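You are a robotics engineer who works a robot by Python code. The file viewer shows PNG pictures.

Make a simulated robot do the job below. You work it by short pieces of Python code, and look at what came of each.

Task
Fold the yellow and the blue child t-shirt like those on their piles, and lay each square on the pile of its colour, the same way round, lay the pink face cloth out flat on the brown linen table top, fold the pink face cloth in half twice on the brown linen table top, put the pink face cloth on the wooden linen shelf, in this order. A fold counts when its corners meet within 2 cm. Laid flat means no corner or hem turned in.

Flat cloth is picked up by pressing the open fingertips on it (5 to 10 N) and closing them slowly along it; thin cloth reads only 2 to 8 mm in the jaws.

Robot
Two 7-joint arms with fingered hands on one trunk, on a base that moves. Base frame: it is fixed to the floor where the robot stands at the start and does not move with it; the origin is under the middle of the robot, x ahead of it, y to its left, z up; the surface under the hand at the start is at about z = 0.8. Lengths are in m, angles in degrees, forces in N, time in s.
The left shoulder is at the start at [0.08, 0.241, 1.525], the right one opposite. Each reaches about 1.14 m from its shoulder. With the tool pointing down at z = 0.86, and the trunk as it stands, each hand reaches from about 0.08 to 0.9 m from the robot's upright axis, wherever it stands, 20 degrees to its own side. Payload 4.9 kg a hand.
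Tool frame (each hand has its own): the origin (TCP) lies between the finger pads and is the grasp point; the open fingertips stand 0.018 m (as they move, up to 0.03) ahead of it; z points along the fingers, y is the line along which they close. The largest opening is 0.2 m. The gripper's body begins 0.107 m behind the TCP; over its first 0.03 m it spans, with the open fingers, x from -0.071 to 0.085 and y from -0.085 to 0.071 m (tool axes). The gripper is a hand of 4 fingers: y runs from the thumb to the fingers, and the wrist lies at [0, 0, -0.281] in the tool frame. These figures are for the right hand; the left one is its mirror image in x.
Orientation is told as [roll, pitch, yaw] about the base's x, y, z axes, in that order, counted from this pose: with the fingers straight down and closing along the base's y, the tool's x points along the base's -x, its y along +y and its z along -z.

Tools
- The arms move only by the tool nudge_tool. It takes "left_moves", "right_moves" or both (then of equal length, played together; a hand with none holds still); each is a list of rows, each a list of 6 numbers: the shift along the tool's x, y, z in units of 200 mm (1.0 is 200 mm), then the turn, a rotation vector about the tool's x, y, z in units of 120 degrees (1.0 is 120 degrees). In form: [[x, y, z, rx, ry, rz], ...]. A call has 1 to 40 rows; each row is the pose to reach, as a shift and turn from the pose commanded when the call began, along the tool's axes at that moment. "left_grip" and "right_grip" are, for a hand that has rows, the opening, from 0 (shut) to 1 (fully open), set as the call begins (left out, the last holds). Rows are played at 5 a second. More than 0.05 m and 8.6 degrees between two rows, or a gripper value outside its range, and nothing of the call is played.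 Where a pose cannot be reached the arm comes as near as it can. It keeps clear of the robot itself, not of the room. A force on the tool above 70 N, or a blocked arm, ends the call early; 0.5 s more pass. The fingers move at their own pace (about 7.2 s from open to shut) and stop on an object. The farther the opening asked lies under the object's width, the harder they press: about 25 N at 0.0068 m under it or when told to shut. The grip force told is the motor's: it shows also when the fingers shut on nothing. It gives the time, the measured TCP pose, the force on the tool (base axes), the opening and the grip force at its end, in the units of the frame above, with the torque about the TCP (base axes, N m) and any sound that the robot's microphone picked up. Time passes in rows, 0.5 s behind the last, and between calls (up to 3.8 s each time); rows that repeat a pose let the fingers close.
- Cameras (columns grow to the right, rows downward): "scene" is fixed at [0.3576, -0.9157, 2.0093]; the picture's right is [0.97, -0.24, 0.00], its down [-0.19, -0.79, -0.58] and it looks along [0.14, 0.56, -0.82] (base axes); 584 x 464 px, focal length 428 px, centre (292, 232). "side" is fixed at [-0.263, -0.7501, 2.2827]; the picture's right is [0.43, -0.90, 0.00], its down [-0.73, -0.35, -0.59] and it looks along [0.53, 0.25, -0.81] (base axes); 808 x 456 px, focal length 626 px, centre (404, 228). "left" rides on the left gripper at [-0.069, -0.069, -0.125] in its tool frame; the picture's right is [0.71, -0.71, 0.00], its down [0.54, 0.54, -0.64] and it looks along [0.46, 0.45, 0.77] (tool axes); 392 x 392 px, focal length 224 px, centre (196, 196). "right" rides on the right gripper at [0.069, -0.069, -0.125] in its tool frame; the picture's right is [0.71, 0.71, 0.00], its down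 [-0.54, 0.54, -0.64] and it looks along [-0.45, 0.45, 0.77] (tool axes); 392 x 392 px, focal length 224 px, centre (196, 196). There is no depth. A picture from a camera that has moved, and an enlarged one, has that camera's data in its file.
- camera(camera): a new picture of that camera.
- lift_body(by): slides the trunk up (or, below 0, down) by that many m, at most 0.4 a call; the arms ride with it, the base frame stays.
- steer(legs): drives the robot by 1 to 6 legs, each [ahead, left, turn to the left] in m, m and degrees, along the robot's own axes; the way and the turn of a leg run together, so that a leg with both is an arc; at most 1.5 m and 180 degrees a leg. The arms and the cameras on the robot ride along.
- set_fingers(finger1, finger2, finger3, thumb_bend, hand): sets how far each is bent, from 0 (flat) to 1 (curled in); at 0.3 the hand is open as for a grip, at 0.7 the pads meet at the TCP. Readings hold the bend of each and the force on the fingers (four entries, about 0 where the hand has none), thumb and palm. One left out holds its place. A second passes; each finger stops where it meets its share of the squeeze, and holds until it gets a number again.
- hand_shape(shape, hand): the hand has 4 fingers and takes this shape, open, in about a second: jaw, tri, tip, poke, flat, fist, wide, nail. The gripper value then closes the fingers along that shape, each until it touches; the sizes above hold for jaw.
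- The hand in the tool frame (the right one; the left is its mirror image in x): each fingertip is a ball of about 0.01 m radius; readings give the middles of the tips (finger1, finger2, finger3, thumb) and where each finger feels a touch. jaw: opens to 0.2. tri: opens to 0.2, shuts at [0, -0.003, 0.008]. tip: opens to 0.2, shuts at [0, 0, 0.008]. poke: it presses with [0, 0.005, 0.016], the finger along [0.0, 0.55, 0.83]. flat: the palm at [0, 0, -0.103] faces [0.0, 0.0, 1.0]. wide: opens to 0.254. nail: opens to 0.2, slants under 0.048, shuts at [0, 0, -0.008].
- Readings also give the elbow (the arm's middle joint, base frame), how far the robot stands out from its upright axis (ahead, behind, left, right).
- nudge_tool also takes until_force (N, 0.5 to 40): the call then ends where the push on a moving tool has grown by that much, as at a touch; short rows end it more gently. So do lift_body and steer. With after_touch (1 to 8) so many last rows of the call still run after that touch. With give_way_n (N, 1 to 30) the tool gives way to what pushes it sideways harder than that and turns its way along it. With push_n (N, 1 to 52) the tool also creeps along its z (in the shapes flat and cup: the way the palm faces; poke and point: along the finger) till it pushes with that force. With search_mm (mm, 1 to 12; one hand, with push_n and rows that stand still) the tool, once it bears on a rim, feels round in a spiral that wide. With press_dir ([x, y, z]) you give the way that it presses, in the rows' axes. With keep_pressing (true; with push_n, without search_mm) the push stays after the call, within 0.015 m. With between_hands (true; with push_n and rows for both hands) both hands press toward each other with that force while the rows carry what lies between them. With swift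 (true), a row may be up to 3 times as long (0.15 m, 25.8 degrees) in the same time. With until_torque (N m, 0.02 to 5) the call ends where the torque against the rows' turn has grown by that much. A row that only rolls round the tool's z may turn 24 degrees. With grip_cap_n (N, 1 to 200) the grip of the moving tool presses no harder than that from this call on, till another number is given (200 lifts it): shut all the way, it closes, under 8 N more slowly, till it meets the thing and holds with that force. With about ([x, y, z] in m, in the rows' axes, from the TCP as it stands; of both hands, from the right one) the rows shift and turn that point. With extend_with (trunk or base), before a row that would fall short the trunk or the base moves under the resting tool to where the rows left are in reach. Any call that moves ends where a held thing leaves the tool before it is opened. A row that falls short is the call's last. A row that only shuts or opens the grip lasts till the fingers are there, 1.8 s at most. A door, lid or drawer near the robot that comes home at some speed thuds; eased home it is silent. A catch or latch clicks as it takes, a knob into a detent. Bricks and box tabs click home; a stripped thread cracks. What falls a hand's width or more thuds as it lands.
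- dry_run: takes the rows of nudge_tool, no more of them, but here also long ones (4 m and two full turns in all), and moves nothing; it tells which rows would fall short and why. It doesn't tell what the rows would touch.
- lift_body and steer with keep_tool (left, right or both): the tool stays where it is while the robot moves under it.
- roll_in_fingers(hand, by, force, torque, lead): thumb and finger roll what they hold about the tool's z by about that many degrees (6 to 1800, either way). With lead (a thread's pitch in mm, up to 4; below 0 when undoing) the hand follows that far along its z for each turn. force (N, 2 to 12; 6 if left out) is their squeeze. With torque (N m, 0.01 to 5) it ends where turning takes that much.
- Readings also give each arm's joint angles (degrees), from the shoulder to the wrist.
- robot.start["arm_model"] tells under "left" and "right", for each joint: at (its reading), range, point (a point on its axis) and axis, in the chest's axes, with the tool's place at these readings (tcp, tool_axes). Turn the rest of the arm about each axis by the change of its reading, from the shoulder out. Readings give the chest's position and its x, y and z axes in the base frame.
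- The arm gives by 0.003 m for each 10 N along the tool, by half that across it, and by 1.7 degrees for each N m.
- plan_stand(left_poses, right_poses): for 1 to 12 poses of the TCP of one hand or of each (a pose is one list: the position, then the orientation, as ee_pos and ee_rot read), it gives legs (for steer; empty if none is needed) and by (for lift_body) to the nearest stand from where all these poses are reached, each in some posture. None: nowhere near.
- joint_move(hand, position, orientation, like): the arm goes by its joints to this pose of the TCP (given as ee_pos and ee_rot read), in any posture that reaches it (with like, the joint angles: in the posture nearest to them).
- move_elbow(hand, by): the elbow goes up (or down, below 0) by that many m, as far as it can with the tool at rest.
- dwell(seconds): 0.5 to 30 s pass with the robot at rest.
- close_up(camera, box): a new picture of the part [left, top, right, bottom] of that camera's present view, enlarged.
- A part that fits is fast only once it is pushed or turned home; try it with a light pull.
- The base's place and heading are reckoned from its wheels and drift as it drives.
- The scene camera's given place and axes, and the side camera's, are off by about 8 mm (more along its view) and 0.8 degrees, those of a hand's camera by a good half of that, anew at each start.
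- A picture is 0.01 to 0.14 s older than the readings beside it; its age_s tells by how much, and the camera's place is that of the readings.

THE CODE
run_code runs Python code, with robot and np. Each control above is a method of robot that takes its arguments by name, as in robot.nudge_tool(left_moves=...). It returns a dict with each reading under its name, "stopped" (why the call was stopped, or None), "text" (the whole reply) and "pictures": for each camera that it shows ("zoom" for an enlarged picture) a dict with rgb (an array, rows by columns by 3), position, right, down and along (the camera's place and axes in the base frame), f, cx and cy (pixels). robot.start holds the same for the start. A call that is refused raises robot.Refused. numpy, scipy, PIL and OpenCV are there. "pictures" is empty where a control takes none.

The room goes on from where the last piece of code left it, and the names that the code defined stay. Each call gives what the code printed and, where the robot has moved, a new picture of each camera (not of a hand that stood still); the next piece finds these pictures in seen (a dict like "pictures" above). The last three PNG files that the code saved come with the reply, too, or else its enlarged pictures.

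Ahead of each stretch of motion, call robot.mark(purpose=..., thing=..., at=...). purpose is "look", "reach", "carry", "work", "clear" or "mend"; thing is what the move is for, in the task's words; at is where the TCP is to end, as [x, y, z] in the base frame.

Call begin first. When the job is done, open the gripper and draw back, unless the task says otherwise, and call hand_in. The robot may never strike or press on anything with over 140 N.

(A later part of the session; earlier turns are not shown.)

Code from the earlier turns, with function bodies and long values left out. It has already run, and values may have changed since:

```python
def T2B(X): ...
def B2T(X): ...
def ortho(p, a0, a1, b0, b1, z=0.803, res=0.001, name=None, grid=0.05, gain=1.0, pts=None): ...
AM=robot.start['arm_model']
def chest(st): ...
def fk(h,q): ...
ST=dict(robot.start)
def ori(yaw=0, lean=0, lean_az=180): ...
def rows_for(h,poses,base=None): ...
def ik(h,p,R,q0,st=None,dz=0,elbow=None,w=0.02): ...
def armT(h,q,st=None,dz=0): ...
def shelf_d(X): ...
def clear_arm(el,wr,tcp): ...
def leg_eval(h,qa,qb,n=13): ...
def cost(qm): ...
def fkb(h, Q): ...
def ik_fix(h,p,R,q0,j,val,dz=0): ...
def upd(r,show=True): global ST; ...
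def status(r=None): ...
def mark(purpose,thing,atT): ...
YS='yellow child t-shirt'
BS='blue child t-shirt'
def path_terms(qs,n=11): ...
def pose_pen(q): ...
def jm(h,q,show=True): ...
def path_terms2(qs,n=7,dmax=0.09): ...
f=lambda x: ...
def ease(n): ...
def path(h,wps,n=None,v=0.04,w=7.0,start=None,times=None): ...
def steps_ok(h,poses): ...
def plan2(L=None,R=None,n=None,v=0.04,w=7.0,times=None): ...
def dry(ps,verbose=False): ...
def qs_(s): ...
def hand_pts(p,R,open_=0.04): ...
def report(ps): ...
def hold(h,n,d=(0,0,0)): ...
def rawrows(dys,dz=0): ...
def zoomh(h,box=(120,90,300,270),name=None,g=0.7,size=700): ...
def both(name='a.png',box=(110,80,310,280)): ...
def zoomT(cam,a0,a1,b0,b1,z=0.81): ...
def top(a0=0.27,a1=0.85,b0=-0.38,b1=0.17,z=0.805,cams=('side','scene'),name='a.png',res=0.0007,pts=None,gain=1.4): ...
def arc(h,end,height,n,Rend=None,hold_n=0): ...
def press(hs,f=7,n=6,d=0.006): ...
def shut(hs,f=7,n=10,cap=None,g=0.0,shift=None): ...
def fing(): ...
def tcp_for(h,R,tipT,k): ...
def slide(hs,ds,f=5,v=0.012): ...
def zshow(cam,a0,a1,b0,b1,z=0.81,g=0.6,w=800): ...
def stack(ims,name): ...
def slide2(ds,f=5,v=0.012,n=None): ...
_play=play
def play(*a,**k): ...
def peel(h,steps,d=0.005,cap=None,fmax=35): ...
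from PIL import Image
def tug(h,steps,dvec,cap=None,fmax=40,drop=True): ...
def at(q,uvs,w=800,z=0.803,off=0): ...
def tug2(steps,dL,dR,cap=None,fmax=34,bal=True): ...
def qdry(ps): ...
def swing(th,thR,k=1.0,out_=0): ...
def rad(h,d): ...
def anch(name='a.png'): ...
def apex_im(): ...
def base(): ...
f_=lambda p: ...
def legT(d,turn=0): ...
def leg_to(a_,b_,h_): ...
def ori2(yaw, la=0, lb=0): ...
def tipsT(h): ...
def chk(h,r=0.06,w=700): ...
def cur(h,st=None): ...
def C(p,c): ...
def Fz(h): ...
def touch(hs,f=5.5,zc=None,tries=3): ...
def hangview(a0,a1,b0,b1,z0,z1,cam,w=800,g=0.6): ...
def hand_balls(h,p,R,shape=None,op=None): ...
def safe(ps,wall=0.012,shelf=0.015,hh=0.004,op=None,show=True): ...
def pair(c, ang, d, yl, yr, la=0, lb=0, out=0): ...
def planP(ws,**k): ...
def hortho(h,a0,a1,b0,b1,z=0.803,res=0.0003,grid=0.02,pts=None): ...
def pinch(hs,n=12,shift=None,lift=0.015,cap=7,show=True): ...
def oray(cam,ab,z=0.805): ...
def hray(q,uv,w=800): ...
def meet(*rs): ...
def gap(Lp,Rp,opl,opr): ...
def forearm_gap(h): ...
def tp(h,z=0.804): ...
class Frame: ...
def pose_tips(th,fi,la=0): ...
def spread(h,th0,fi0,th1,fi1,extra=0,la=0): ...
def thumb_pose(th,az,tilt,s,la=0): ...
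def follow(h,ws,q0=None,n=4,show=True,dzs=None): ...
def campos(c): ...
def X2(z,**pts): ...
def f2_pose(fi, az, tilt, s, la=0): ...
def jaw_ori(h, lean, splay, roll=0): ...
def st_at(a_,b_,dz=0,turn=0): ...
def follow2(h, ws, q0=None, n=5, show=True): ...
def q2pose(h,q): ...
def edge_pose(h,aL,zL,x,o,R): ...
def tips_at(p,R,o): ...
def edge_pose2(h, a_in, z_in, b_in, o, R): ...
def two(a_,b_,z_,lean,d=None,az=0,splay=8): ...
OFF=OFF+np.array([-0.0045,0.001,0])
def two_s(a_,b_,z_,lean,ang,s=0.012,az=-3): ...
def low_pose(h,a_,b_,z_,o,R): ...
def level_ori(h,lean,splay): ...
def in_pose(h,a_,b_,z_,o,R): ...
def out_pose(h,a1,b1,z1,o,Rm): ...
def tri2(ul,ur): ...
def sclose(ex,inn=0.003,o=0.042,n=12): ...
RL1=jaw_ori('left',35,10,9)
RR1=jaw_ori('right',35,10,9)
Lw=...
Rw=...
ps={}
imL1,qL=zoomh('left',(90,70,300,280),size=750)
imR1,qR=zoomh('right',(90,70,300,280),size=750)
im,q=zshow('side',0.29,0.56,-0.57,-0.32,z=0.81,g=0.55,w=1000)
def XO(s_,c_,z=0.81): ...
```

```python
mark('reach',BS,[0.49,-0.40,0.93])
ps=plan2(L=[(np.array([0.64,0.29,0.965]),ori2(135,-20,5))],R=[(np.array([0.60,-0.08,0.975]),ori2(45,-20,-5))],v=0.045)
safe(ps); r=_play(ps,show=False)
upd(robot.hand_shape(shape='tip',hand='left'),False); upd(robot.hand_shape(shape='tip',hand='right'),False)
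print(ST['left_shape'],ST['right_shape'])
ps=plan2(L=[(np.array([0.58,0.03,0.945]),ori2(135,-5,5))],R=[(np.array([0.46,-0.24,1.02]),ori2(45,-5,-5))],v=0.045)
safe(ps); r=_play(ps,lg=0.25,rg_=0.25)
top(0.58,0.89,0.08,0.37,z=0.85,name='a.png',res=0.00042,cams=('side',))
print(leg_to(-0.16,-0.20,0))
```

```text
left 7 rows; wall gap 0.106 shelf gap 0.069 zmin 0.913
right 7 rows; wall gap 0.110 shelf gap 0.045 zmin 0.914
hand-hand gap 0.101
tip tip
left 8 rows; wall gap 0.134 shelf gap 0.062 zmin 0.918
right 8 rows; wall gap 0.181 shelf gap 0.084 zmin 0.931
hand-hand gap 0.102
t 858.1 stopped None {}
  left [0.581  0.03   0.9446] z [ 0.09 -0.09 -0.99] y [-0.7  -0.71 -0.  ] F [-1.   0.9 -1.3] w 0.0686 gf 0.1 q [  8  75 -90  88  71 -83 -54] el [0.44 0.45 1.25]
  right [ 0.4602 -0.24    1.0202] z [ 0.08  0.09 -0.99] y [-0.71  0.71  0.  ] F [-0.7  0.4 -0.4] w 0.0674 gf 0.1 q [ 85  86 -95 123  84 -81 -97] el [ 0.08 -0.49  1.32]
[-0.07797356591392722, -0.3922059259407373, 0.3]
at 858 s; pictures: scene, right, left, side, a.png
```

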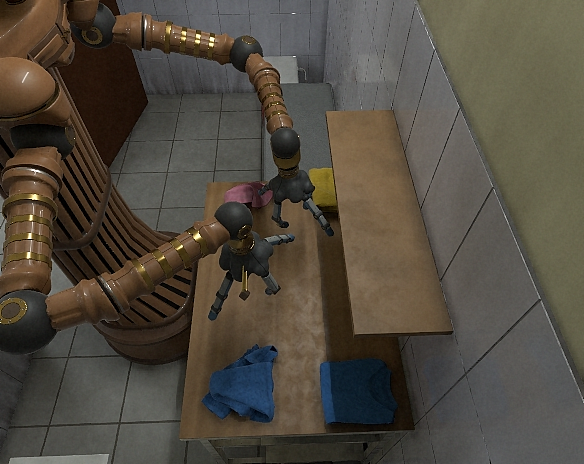

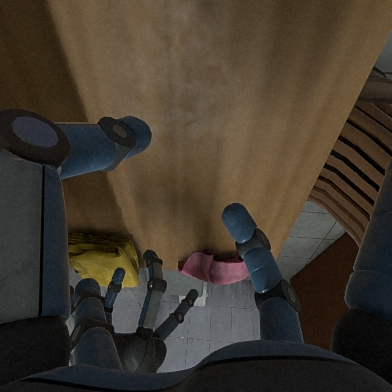

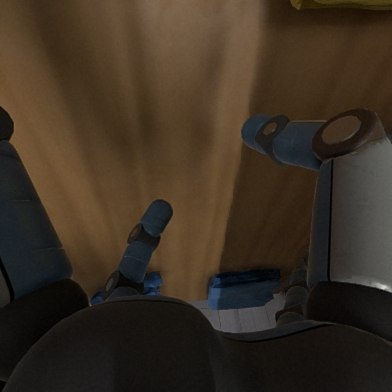

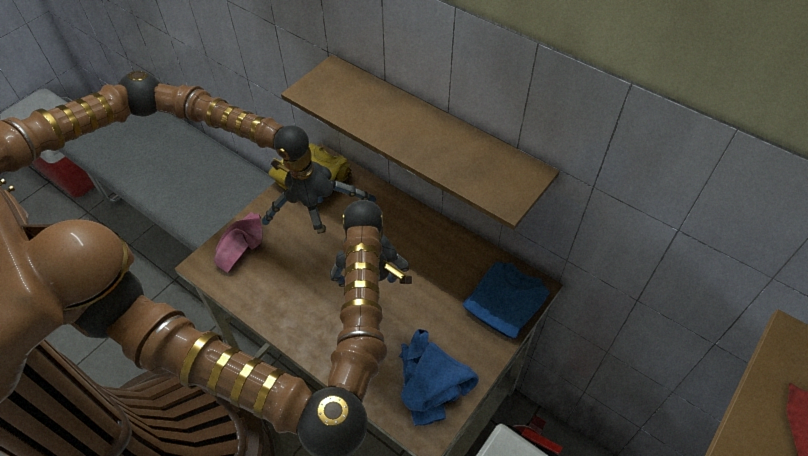

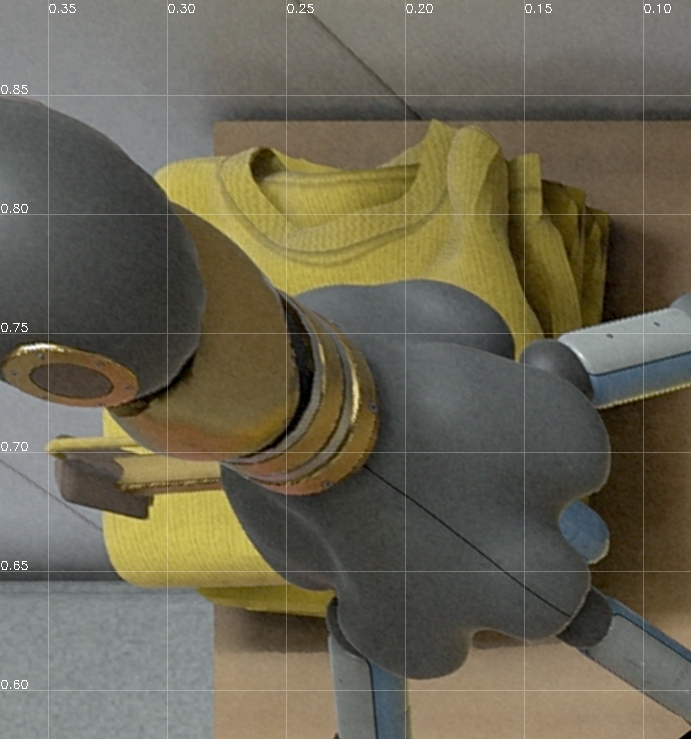

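```python
r=upd(robot.steer(legs=[leg_to(-0.16,-0.20,0)])); print(base())
top(0.58,0.89,0.08,0.37,z=0.85,name='a.png',res=0.00042)
imL1,qL=zoomh('left',(40,90,300,350),size=900,g=0.55); Image.fromarray(imL1).save('b.png')
imR1,qR=zoomh('right',(60,90,340,370),size=900,g=0.55); Image.fromarray(imR1).save('c.png')
```

```text
t 861.7 stopped None {}
  left [ 0.5021 -0.36    0.9447] z [ 0.09 -0.09 -0.99] y [-0.7  -0.71 -0.  ] F [-1.3 -0.8  0.4] w 0.0484 gf 0.1 q [  8  75 -90  88  71 -83 -54] el [0.36 0.06 1.24]
  right [ 0.3814 -0.6301  1.0197] z [ 0.09  0.09 -0.99] y [-0.71  0.71  0.  ] F [-0.8  1.2  0.5] w 0.05 gf 0.0 q [ 85  86 -95 123  84 -81 -97] el [-0.   -0.88  1.32]
(np.float64(-0.158), np.float64(-0.195), -0.3)
at 862 s; pictures: scene, right, left, side, a.png, b.png, c.png
```

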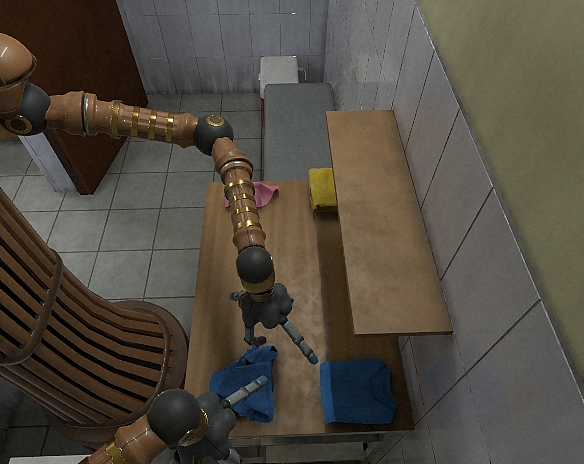

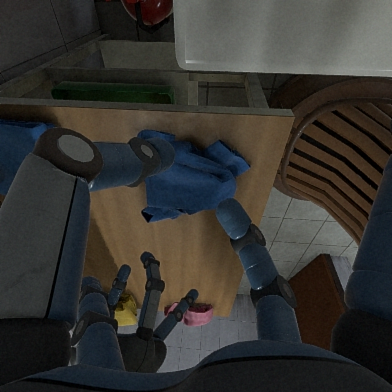

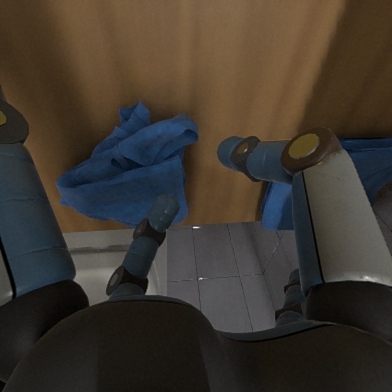

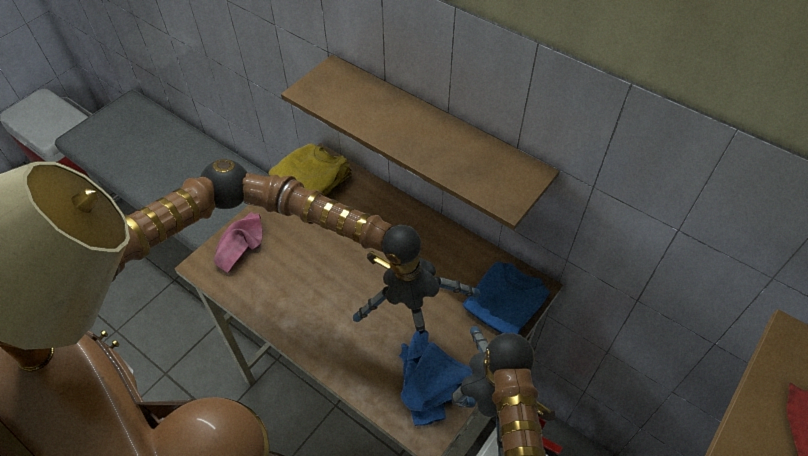

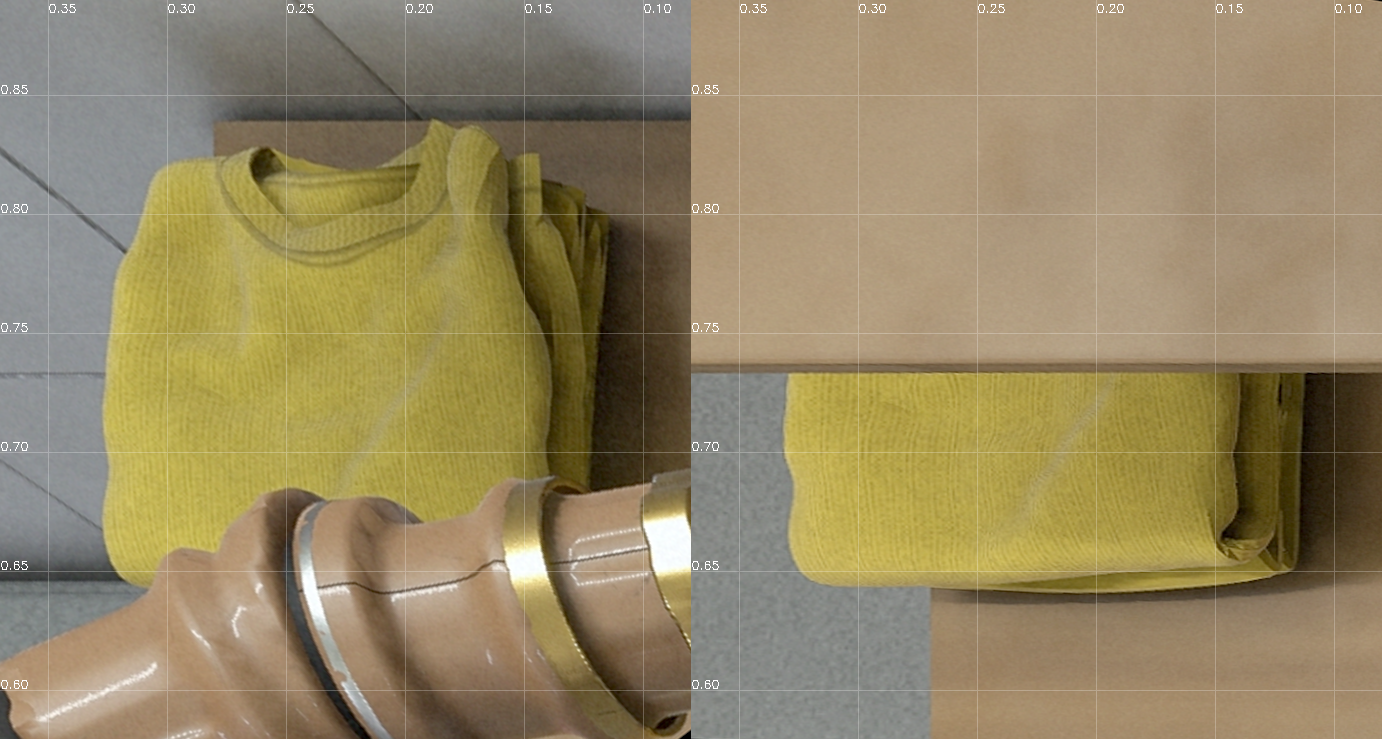

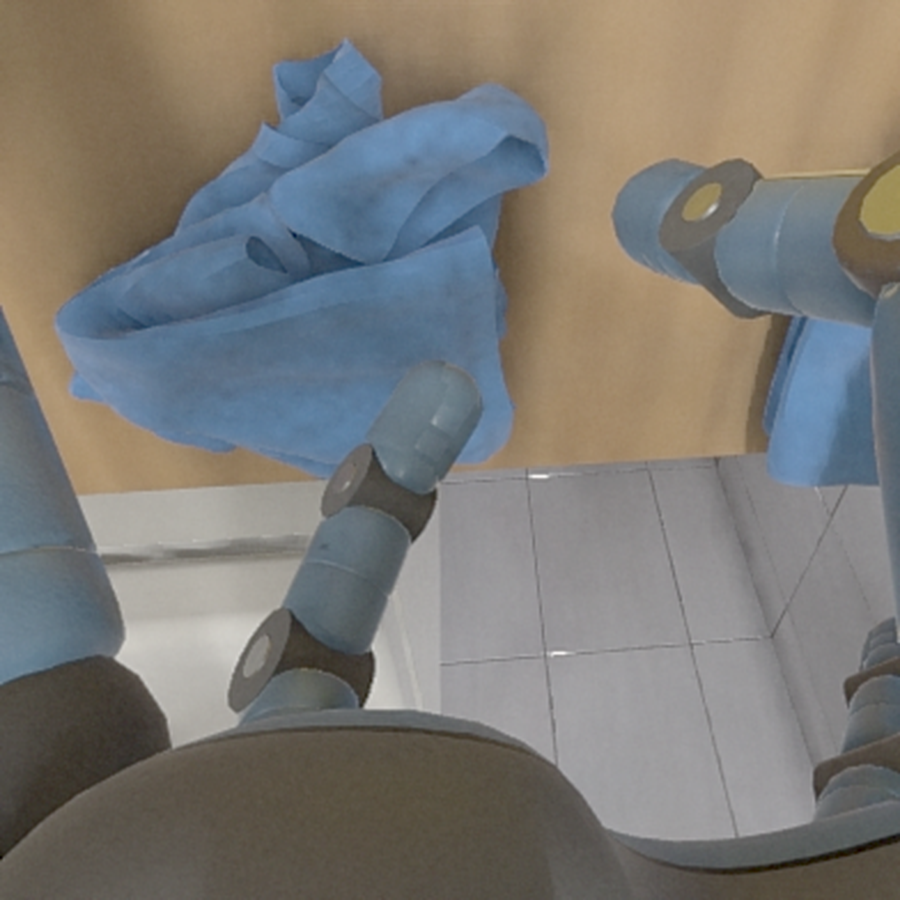

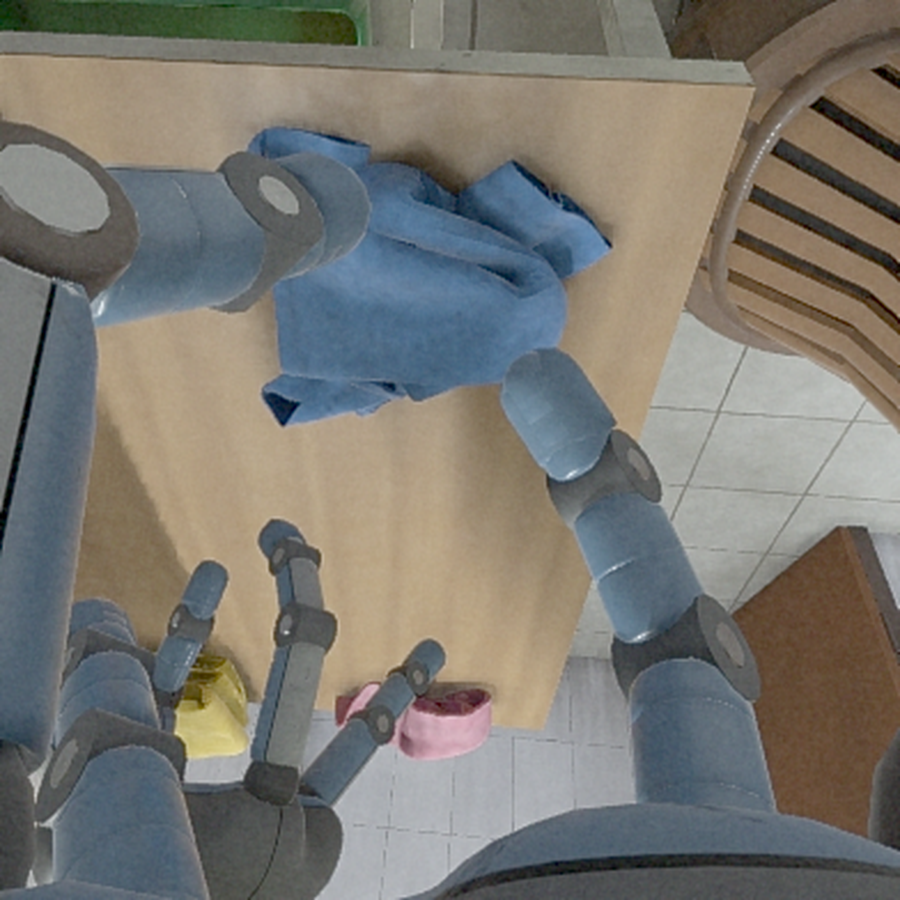

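```python
qLc=C(qL,'left'); qRc=C(qR,'right')
print('corner',at(qRc,[(752,85),(400,70),(20,55),(650,410),(545,728)],900,0.8).round(4).tolist())
print('cuff',at(qRc,[(611,243)],900,0.808).round(4),'B',at(qRc,[(370,147)],900,0.8034).round(4))
print('A',at(qLc,[(482,228)],900,0.8372).round(4),'knob',at(qLc,[(345,40)],900,0.812).round(4), 'edge',at(qLc,[(90,494),(715,458)],900,0.8).round(4))
print(OFF)
imL1,q1=zoomh('left',(90,95,210,215),size=1000,g=0.5); Image.fromarray(imL1).save('b.png')
imR1,q2=zoomh('right',(130,115,260,235),size=1000,g=0.5); Image.fromarray(imR1).save('c.png')
```

```text
corner [[0.2552, -0.5871, 0.8], [0.4193, -0.5889, 0.8], [0.6073, -0.5903, 0.8], [0.2548, -0.3528, 0.8], [0.2604, 0.3153, 0.8]]
cuff [[ 0.3061 -0.4993  0.808 ]] B [[ 0.4361 -0.5493  0.8034]]
A [[ 0.4906 -0.4027  0.8372]] knob [[ 0.4506 -0.3465  0.812 ]] edge [[ 0.2763 -0.5853  0.8   ]
 [ 0.6153 -0.5905  0.8   ]]
[0.003  0.0073 0.    ]
at 862 s; pictures: b.png, c.png
```

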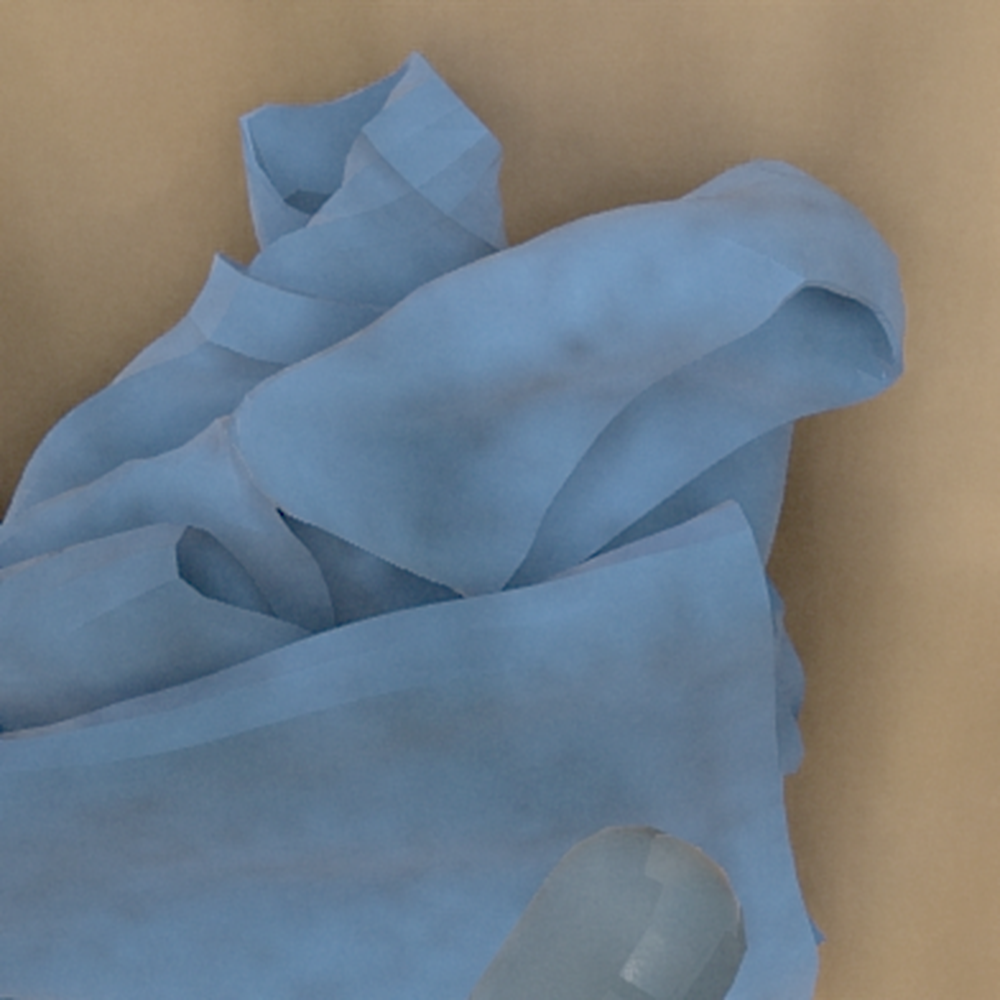

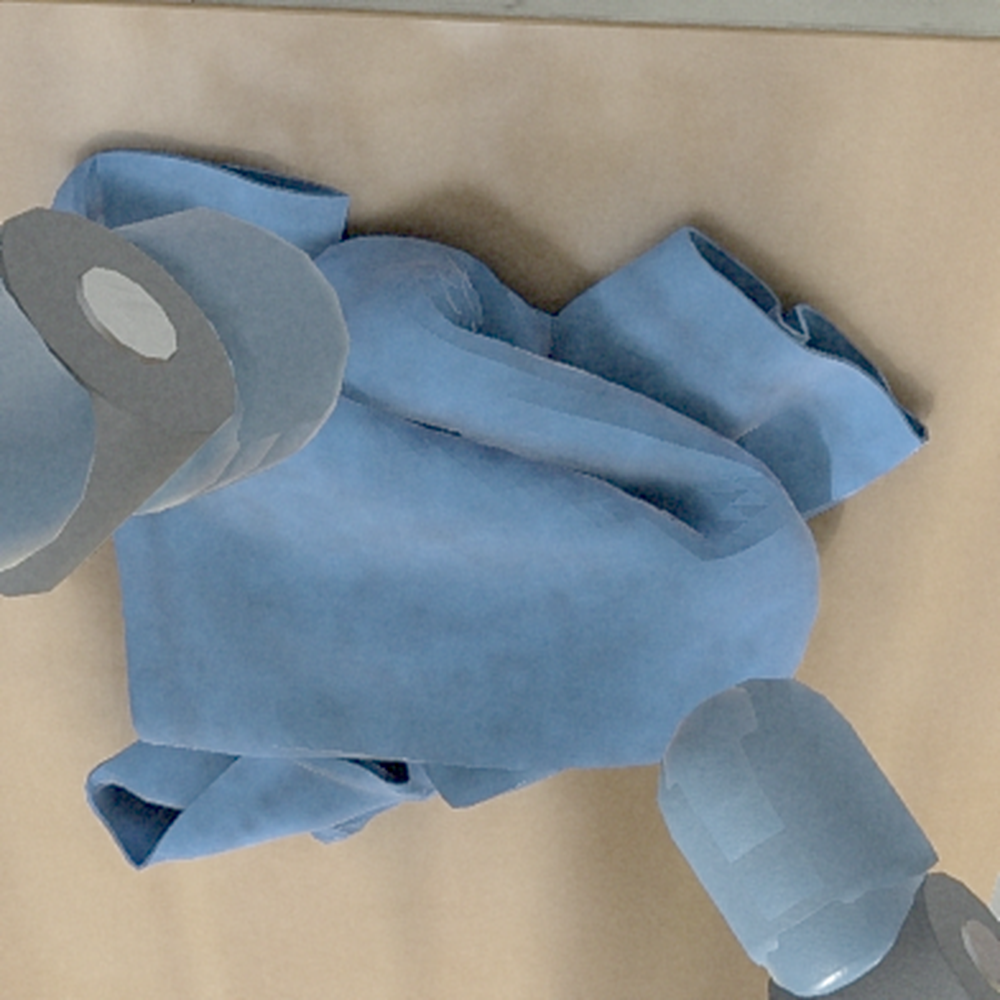

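```python
OFF[:]=[0.0085,0.0145,0]
print(np.array(AM['left']['range']).round(0).tolist())
g=thumb_pose((0.516,-0.402,0.8285),200,15,0.068)
print(g[0],g[1][:,2])
ps=plan2(L=[(g[0]+[0.004,0.004,0.04],g[1]),g],v=0.03)
safe(ps); print(dry(ps))
mark('reach',BS,g[0])
r=_play(ps); print(tipsT('left').round(3))
imL1,q1=zoomh('left',(90,80,300,290),size=900,g=0.5); Image.fromarray(imL1).save('b.png')
```

```text
[[-107.0, 107.0], [-66.0, 124.0], [-147.0, 147.0], [2.0, 147.0], [-164.0, 164.0], [-115.0, 115.0], [-172.0, 172.0]]
[ 0.48708479 -0.41252428  0.84502725] [-0.24321035 -0.08852133 -0.96592583]
left 7 rows; wall gap 0.261 shelf gap 0.075 zmin 0.818
hand-hand gap 0.057
True
t 863.6 stopped None {}
  left [ 0.4878 -0.4116  0.8451] z [-0.24 -0.09 -0.97] y [-0.91 -0.33  0.26] F [ 0.5  1.3 -0.8] w 0.0484 gf 0.0 q [ -6  69 -87  57  85 -82 -98] el [ 0.33 -0.05  1.2 ]
  right [ 0.3873 -0.6218  1.0199] z [ 0.08  0.09 -0.99] y [-0.71  0.71  0.  ] F [-0.7  1.5  0.5] w 0.05 gf 0.2 q [ 85  86 -95 123  84 -81 -97] el [ 0.   -0.88  1.32]
[[ 0.441 -0.273  0.857]
 [ 0.453 -0.424  0.846]
 [ 0.54  -0.547  0.858]
 [ 0.517 -0.401  0.828]]
at 864 s; pictures: scene, left, side, b.png
```

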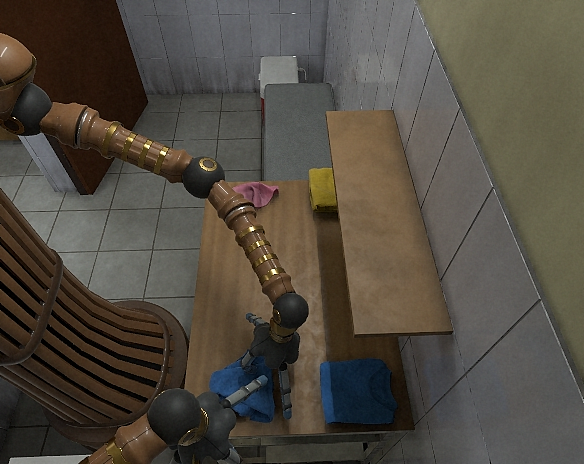

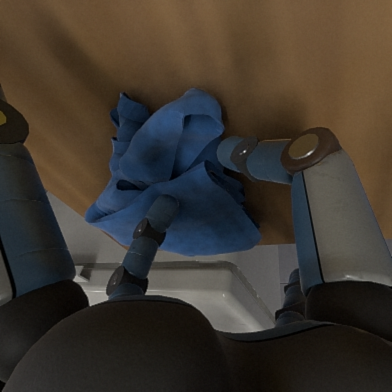

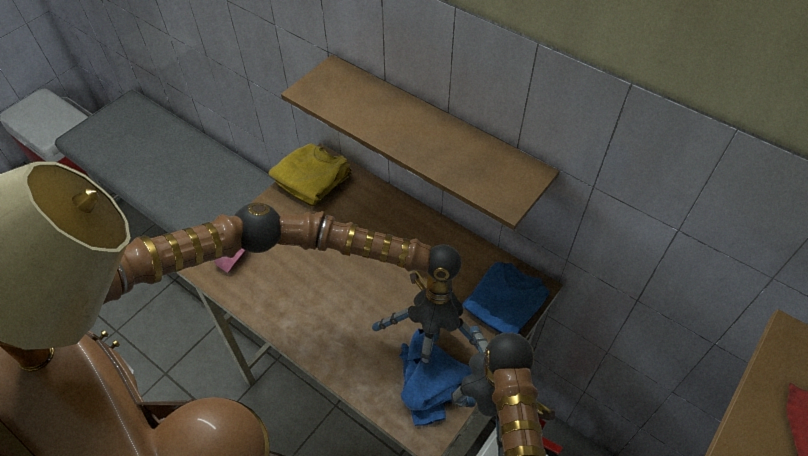

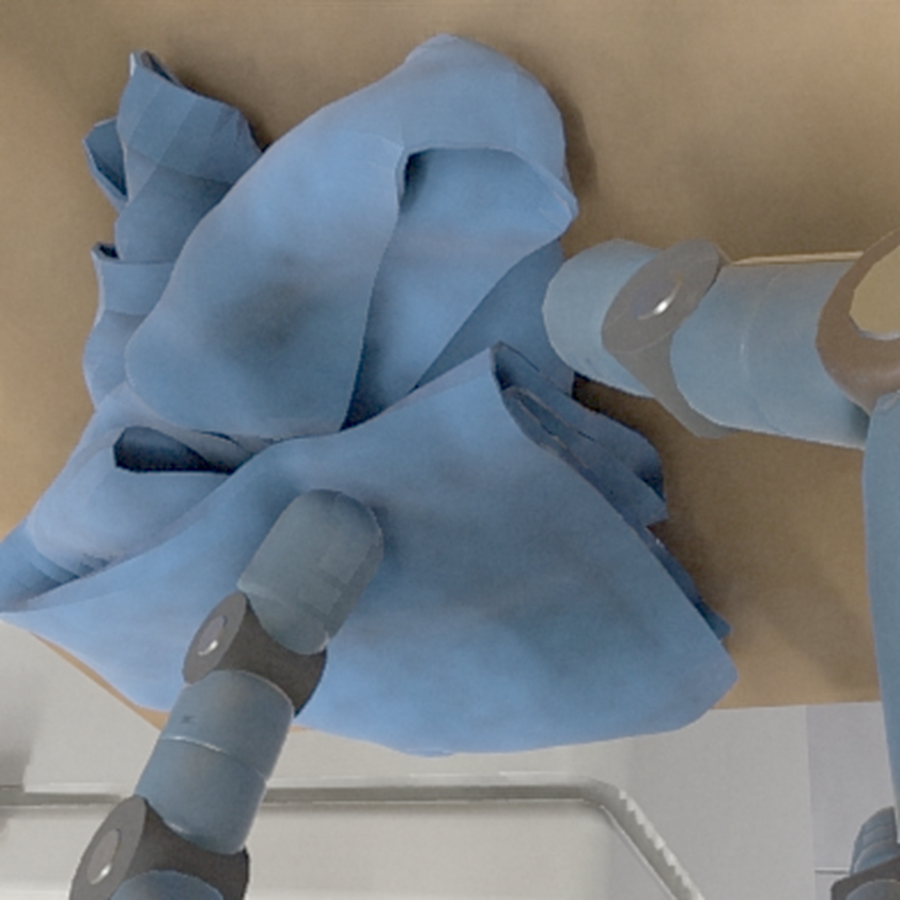

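```python
imL1,q1=zoomh('left',(195,150,270,245),size=900,g=0.42); Image.fromarray(imL1).save('b.png')
```

```text
at 864 s; pictures: b.png
```

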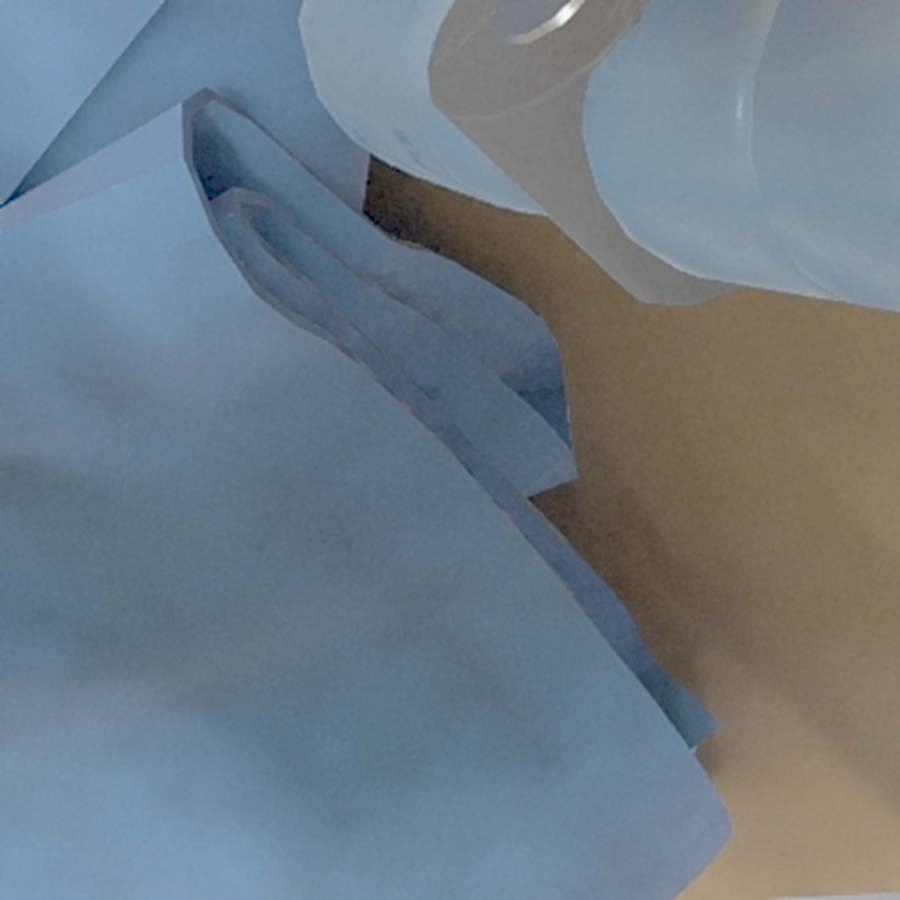

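```python
p,Rm=cur('left')
ps={'left':[(p+np.array([0,-0.018,0.0]),Rm)]}
ps['left']=[(p+np.array([0.001,-0.009,0.0]),Rm),(p+np.array([0.002,-0.018,0.0]),Rm)]
p1=ps['left'][-1][0]
ps['left']+=[(p1+np.array([-0.012,-0.002,0.001])*min(1,(k+1)/6),Rm) for k in range(10)]
r=_play(ps,lg=0,check=False,grip_cap_n=8); fing()
imL1,q1=zoomh('left',(110,90,290,270),size=700,g=0.5)
r=_play({'left':hold('left',4,(0.005,0.01,0.045))},check=False)
imL2,q1=zoomh('left',(110,90,290,270),size=700,g=0.5); Image.fromarray(np.hstack([imL1,imL2])).save('b.png')
im,q=zshow('side',0.29,0.58,-0.57,-0.30,z=0.83,g=0.55,w=900); Image.fromarray(im).save('c.png')
```

```text
t 866.7 stopped None {}
  left [ 0.4777 -0.4316  0.8463] z [-0.24 -0.09 -0.97] y [-0.91 -0.33  0.26] F [0.5 1.2 0.4] w 0.0 gf 7.9 q [ -8  69 -86  56  85 -82 -97] el [ 0.33 -0.06  1.2 ]
  right [ 0.3872 -0.6218  1.0199] z [ 0.08  0.09 -0.99] y [-0.71  0.71  0.  ] F [-1.2  1.4  0.3] w 0.05 gf 0.1 q [ 85  86 -95 123  84 -81 -97] el [ 0.   -0.88  1.32]
  left ff [0.0, 0.0, 0.0, 0.0, 0.1, 0.0] tips [[-128, 0, 0], [0, 11, 12], [127, 0, 0], [0, -10, 12]]
  right ff [0.0, 0.0, 0.0, 0.1, 0.1, 0.1] tips [[146, 0, -13], [0, 35, 8], [-146, 0, -11], [1, -35, 8]]
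t 867.9 stopped None {}
  left [ 0.4824 -0.4216  0.891 ] z [-0.24 -0.09 -0.97] y [-0.91 -0.33  0.26] F [-0.5  0.1 -1.8] w 0.0 gf 7.7 q [ -6  71 -86  61  87 -85 -94] el [ 0.34 -0.04  1.22]
  right [ 0.3872 -0.6218  1.02  ] z [ 0.08  0.09 -0.99] y [-0.71  0.71  0.  ] F [-1.2  1.5  0.3] w 0.05 gf 0.1 q [ 85  86 -95 123  84 -81 -97] el [ 0.   -0.88  1.32]
at 868 s; pictures: scene, left, side, b.png, c.png
```

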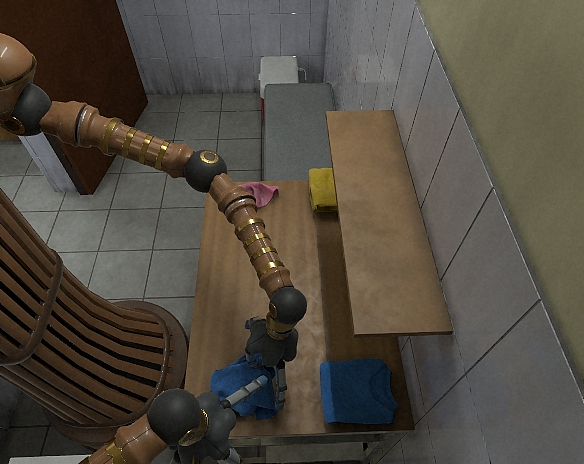

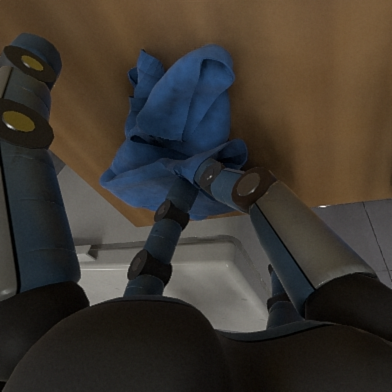

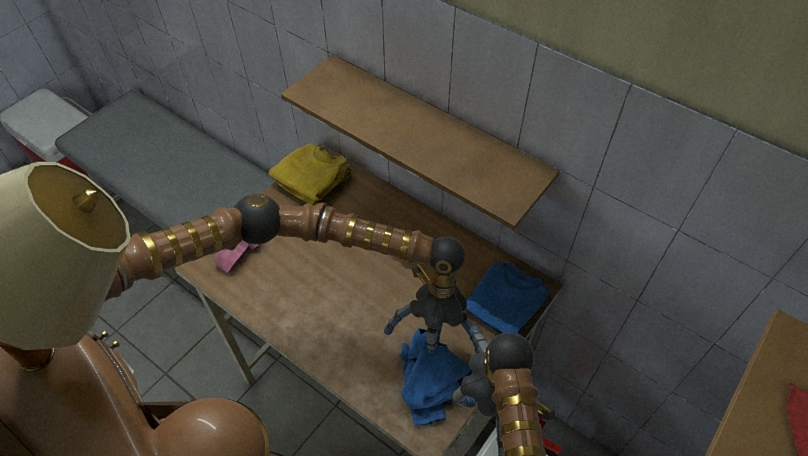

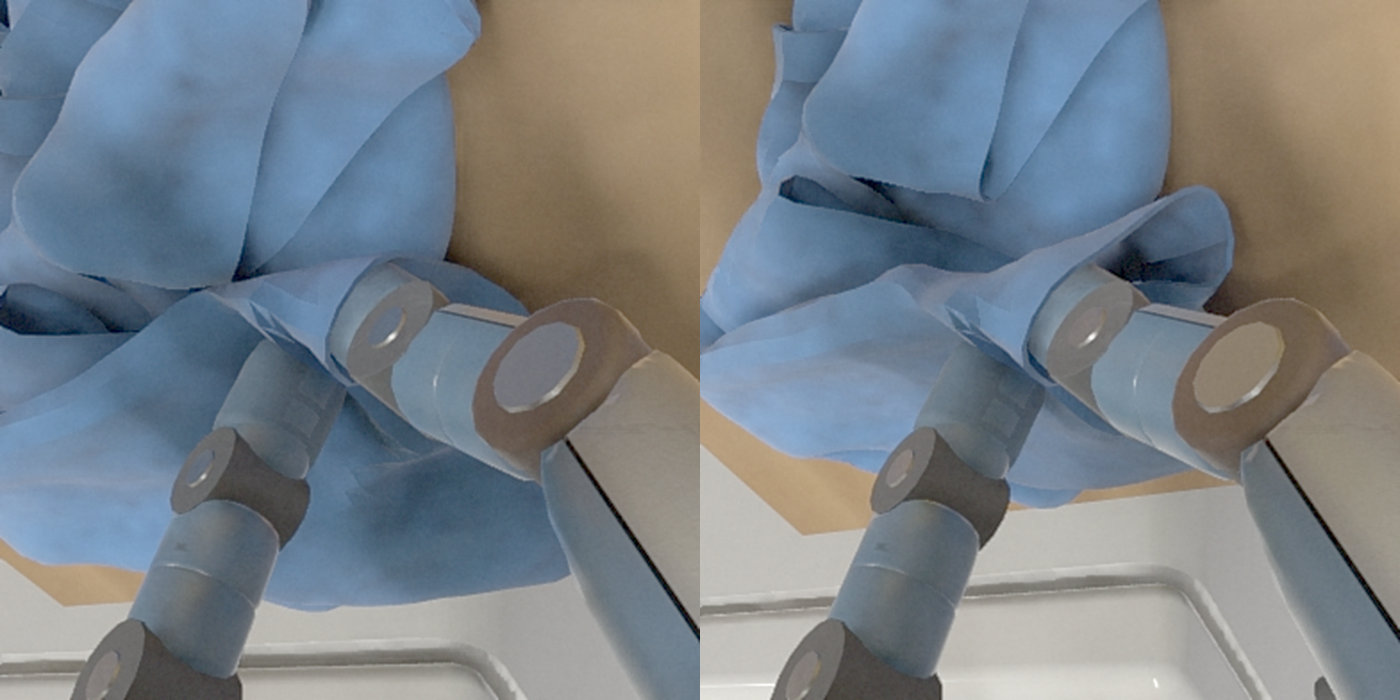

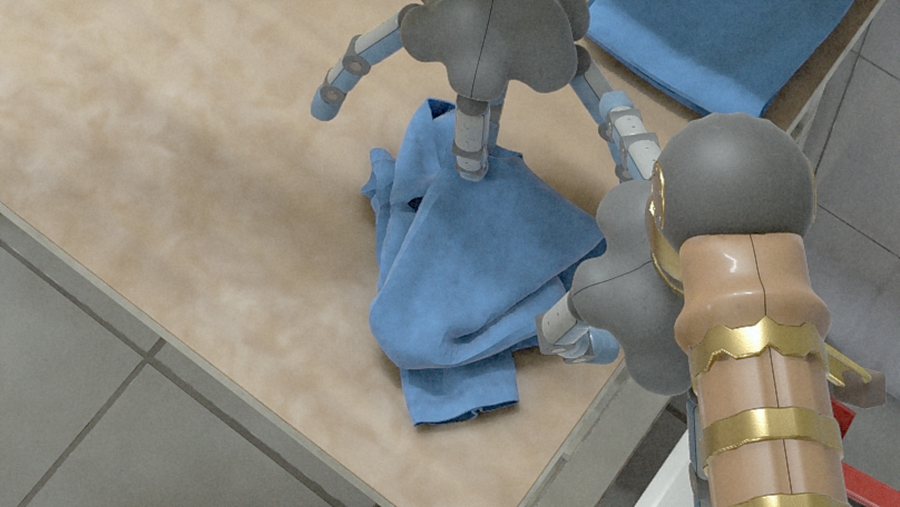

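```python
p,Rm=cur('left')
mark('work',BS,[0.46,-0.20,1.17])
Rv=ori2(110,0,0)
ps=plan2(L=[(np.array([0.48,-0.385,1.0]),ori2(110,8,0)),(np.array([0.46,-0.20,1.17]),Rv)],v=0.035)
safe(ps); r=_play(ps)
def hv(c,a0,a1,b0,b1,z0,z1,w=800,g=0.5):
    o=hangview(a0,a1,b0,b1,z0,z1,c,w,g); return o
o1=hv('side',0.33,0.6,-0.36,-0.08,0.8,1.2); o2=hv('scene',0.33,0.6,-0.36,-0.08,0.8,1.2)
print(type(o1),len(o1))
Image.fromarray(o1[0]).save('a.png'); Image.fromarray(o2[0]).save('b.png')
imR1,q2=zoomh('right',(100,200,260,360),size=800,g=0.5); Image.fromarray(imR1).save('c.png')
```

```text
left 13 rows; wall gap 0.280 shelf gap 0.085 zmin 0.889
hand-hand gap 0.021
t 871.2 stopped None {}
  left [ 0.4608 -0.2011  1.1705] z [-0.01 -0.   -1.  ] y [-0.94 -0.34  0.01] F [-0.1 -1.3 -0.8] w 0.0 gf 8.3 q [ 24  93 -80 105  96 -99 -78] el [0.35 0.18 1.39]
  right [ 0.3873 -0.6216  1.0201] z [ 0.08  0.09 -0.99] y [-0.71  0.71  0.  ] F [-1.   0.7  0.2] w 0.05 gf 0.0 q [ 85  86 -95 123  84 -81 -97] el [-0.   -0.88  1.32]
<class 'tuple'> 2
at 872 s; pictures: scene, left, side, a.png, b.png, c.png
```

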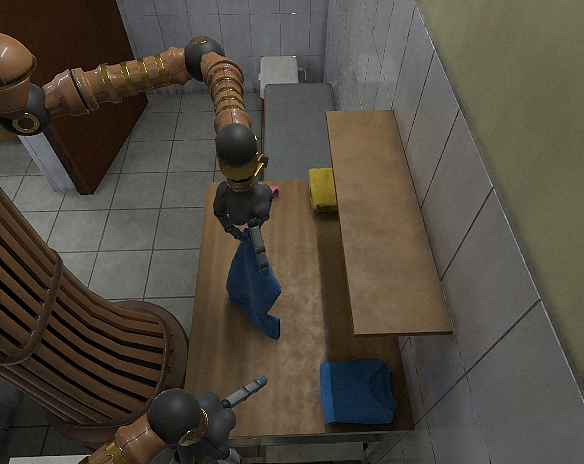

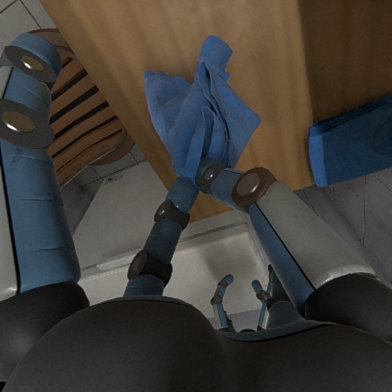

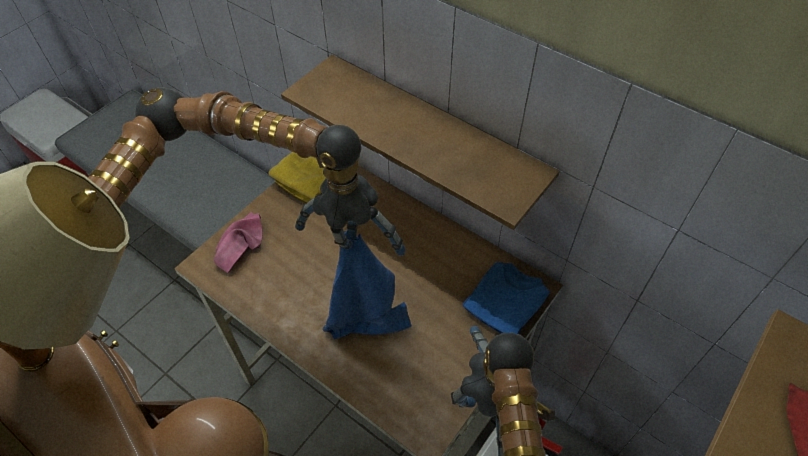

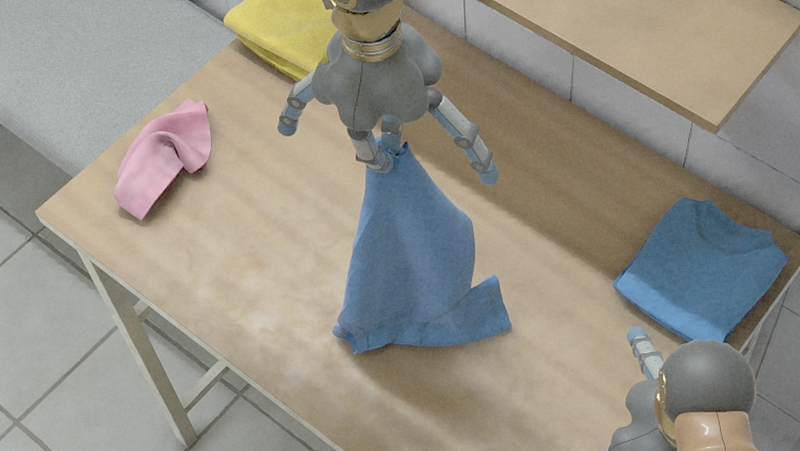

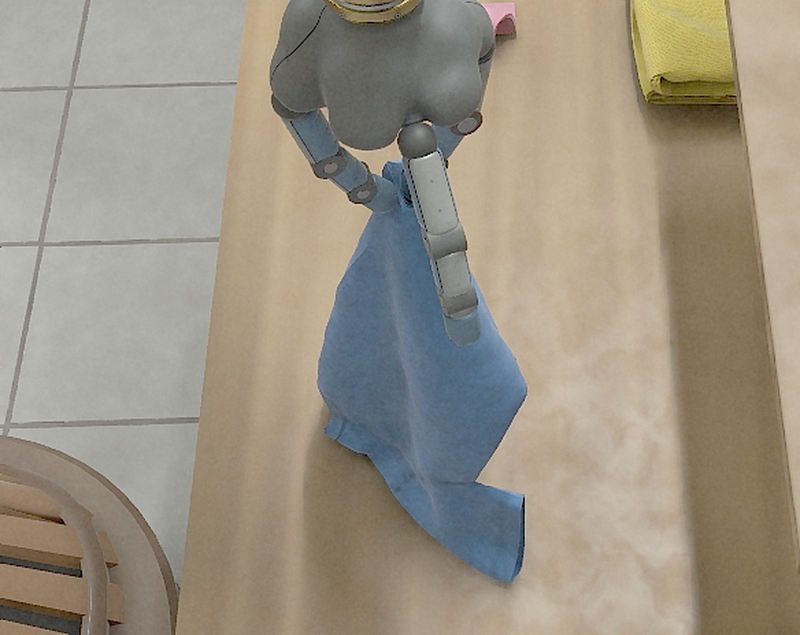

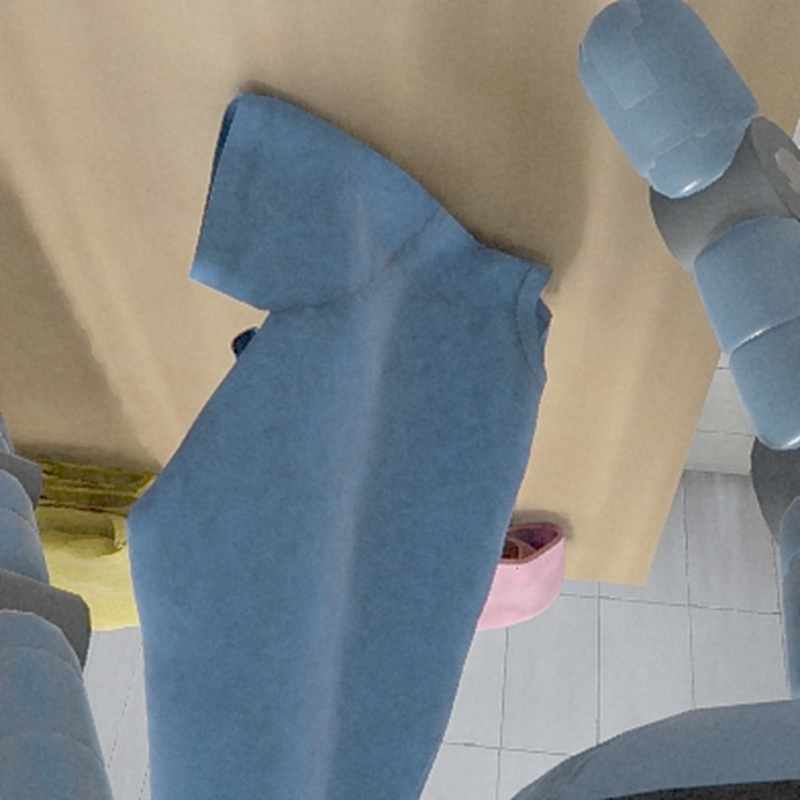

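```python
imR1,q2=zoomh('right',(185,240,230,290),size=600,g=0.5)
o1=hangview(0.33,0.45,-0.24,-0.12,0.8,0.92,'side',700,0.5); o2=hangview(0.33,0.45,-0.24,-0.12,0.8,0.92,'scene',700,0.5)
stack([o1[0],o2[0]],'a.png'); Image.fromarray(imR1).save('c.png')
imL2,q1=zoomh('left',(125,25,285,185),size=950,g=0.5); Image.fromarray(imL2).save('b.png')
```

```text
at 875 s; pictures: a.png, c.png, b.png
```

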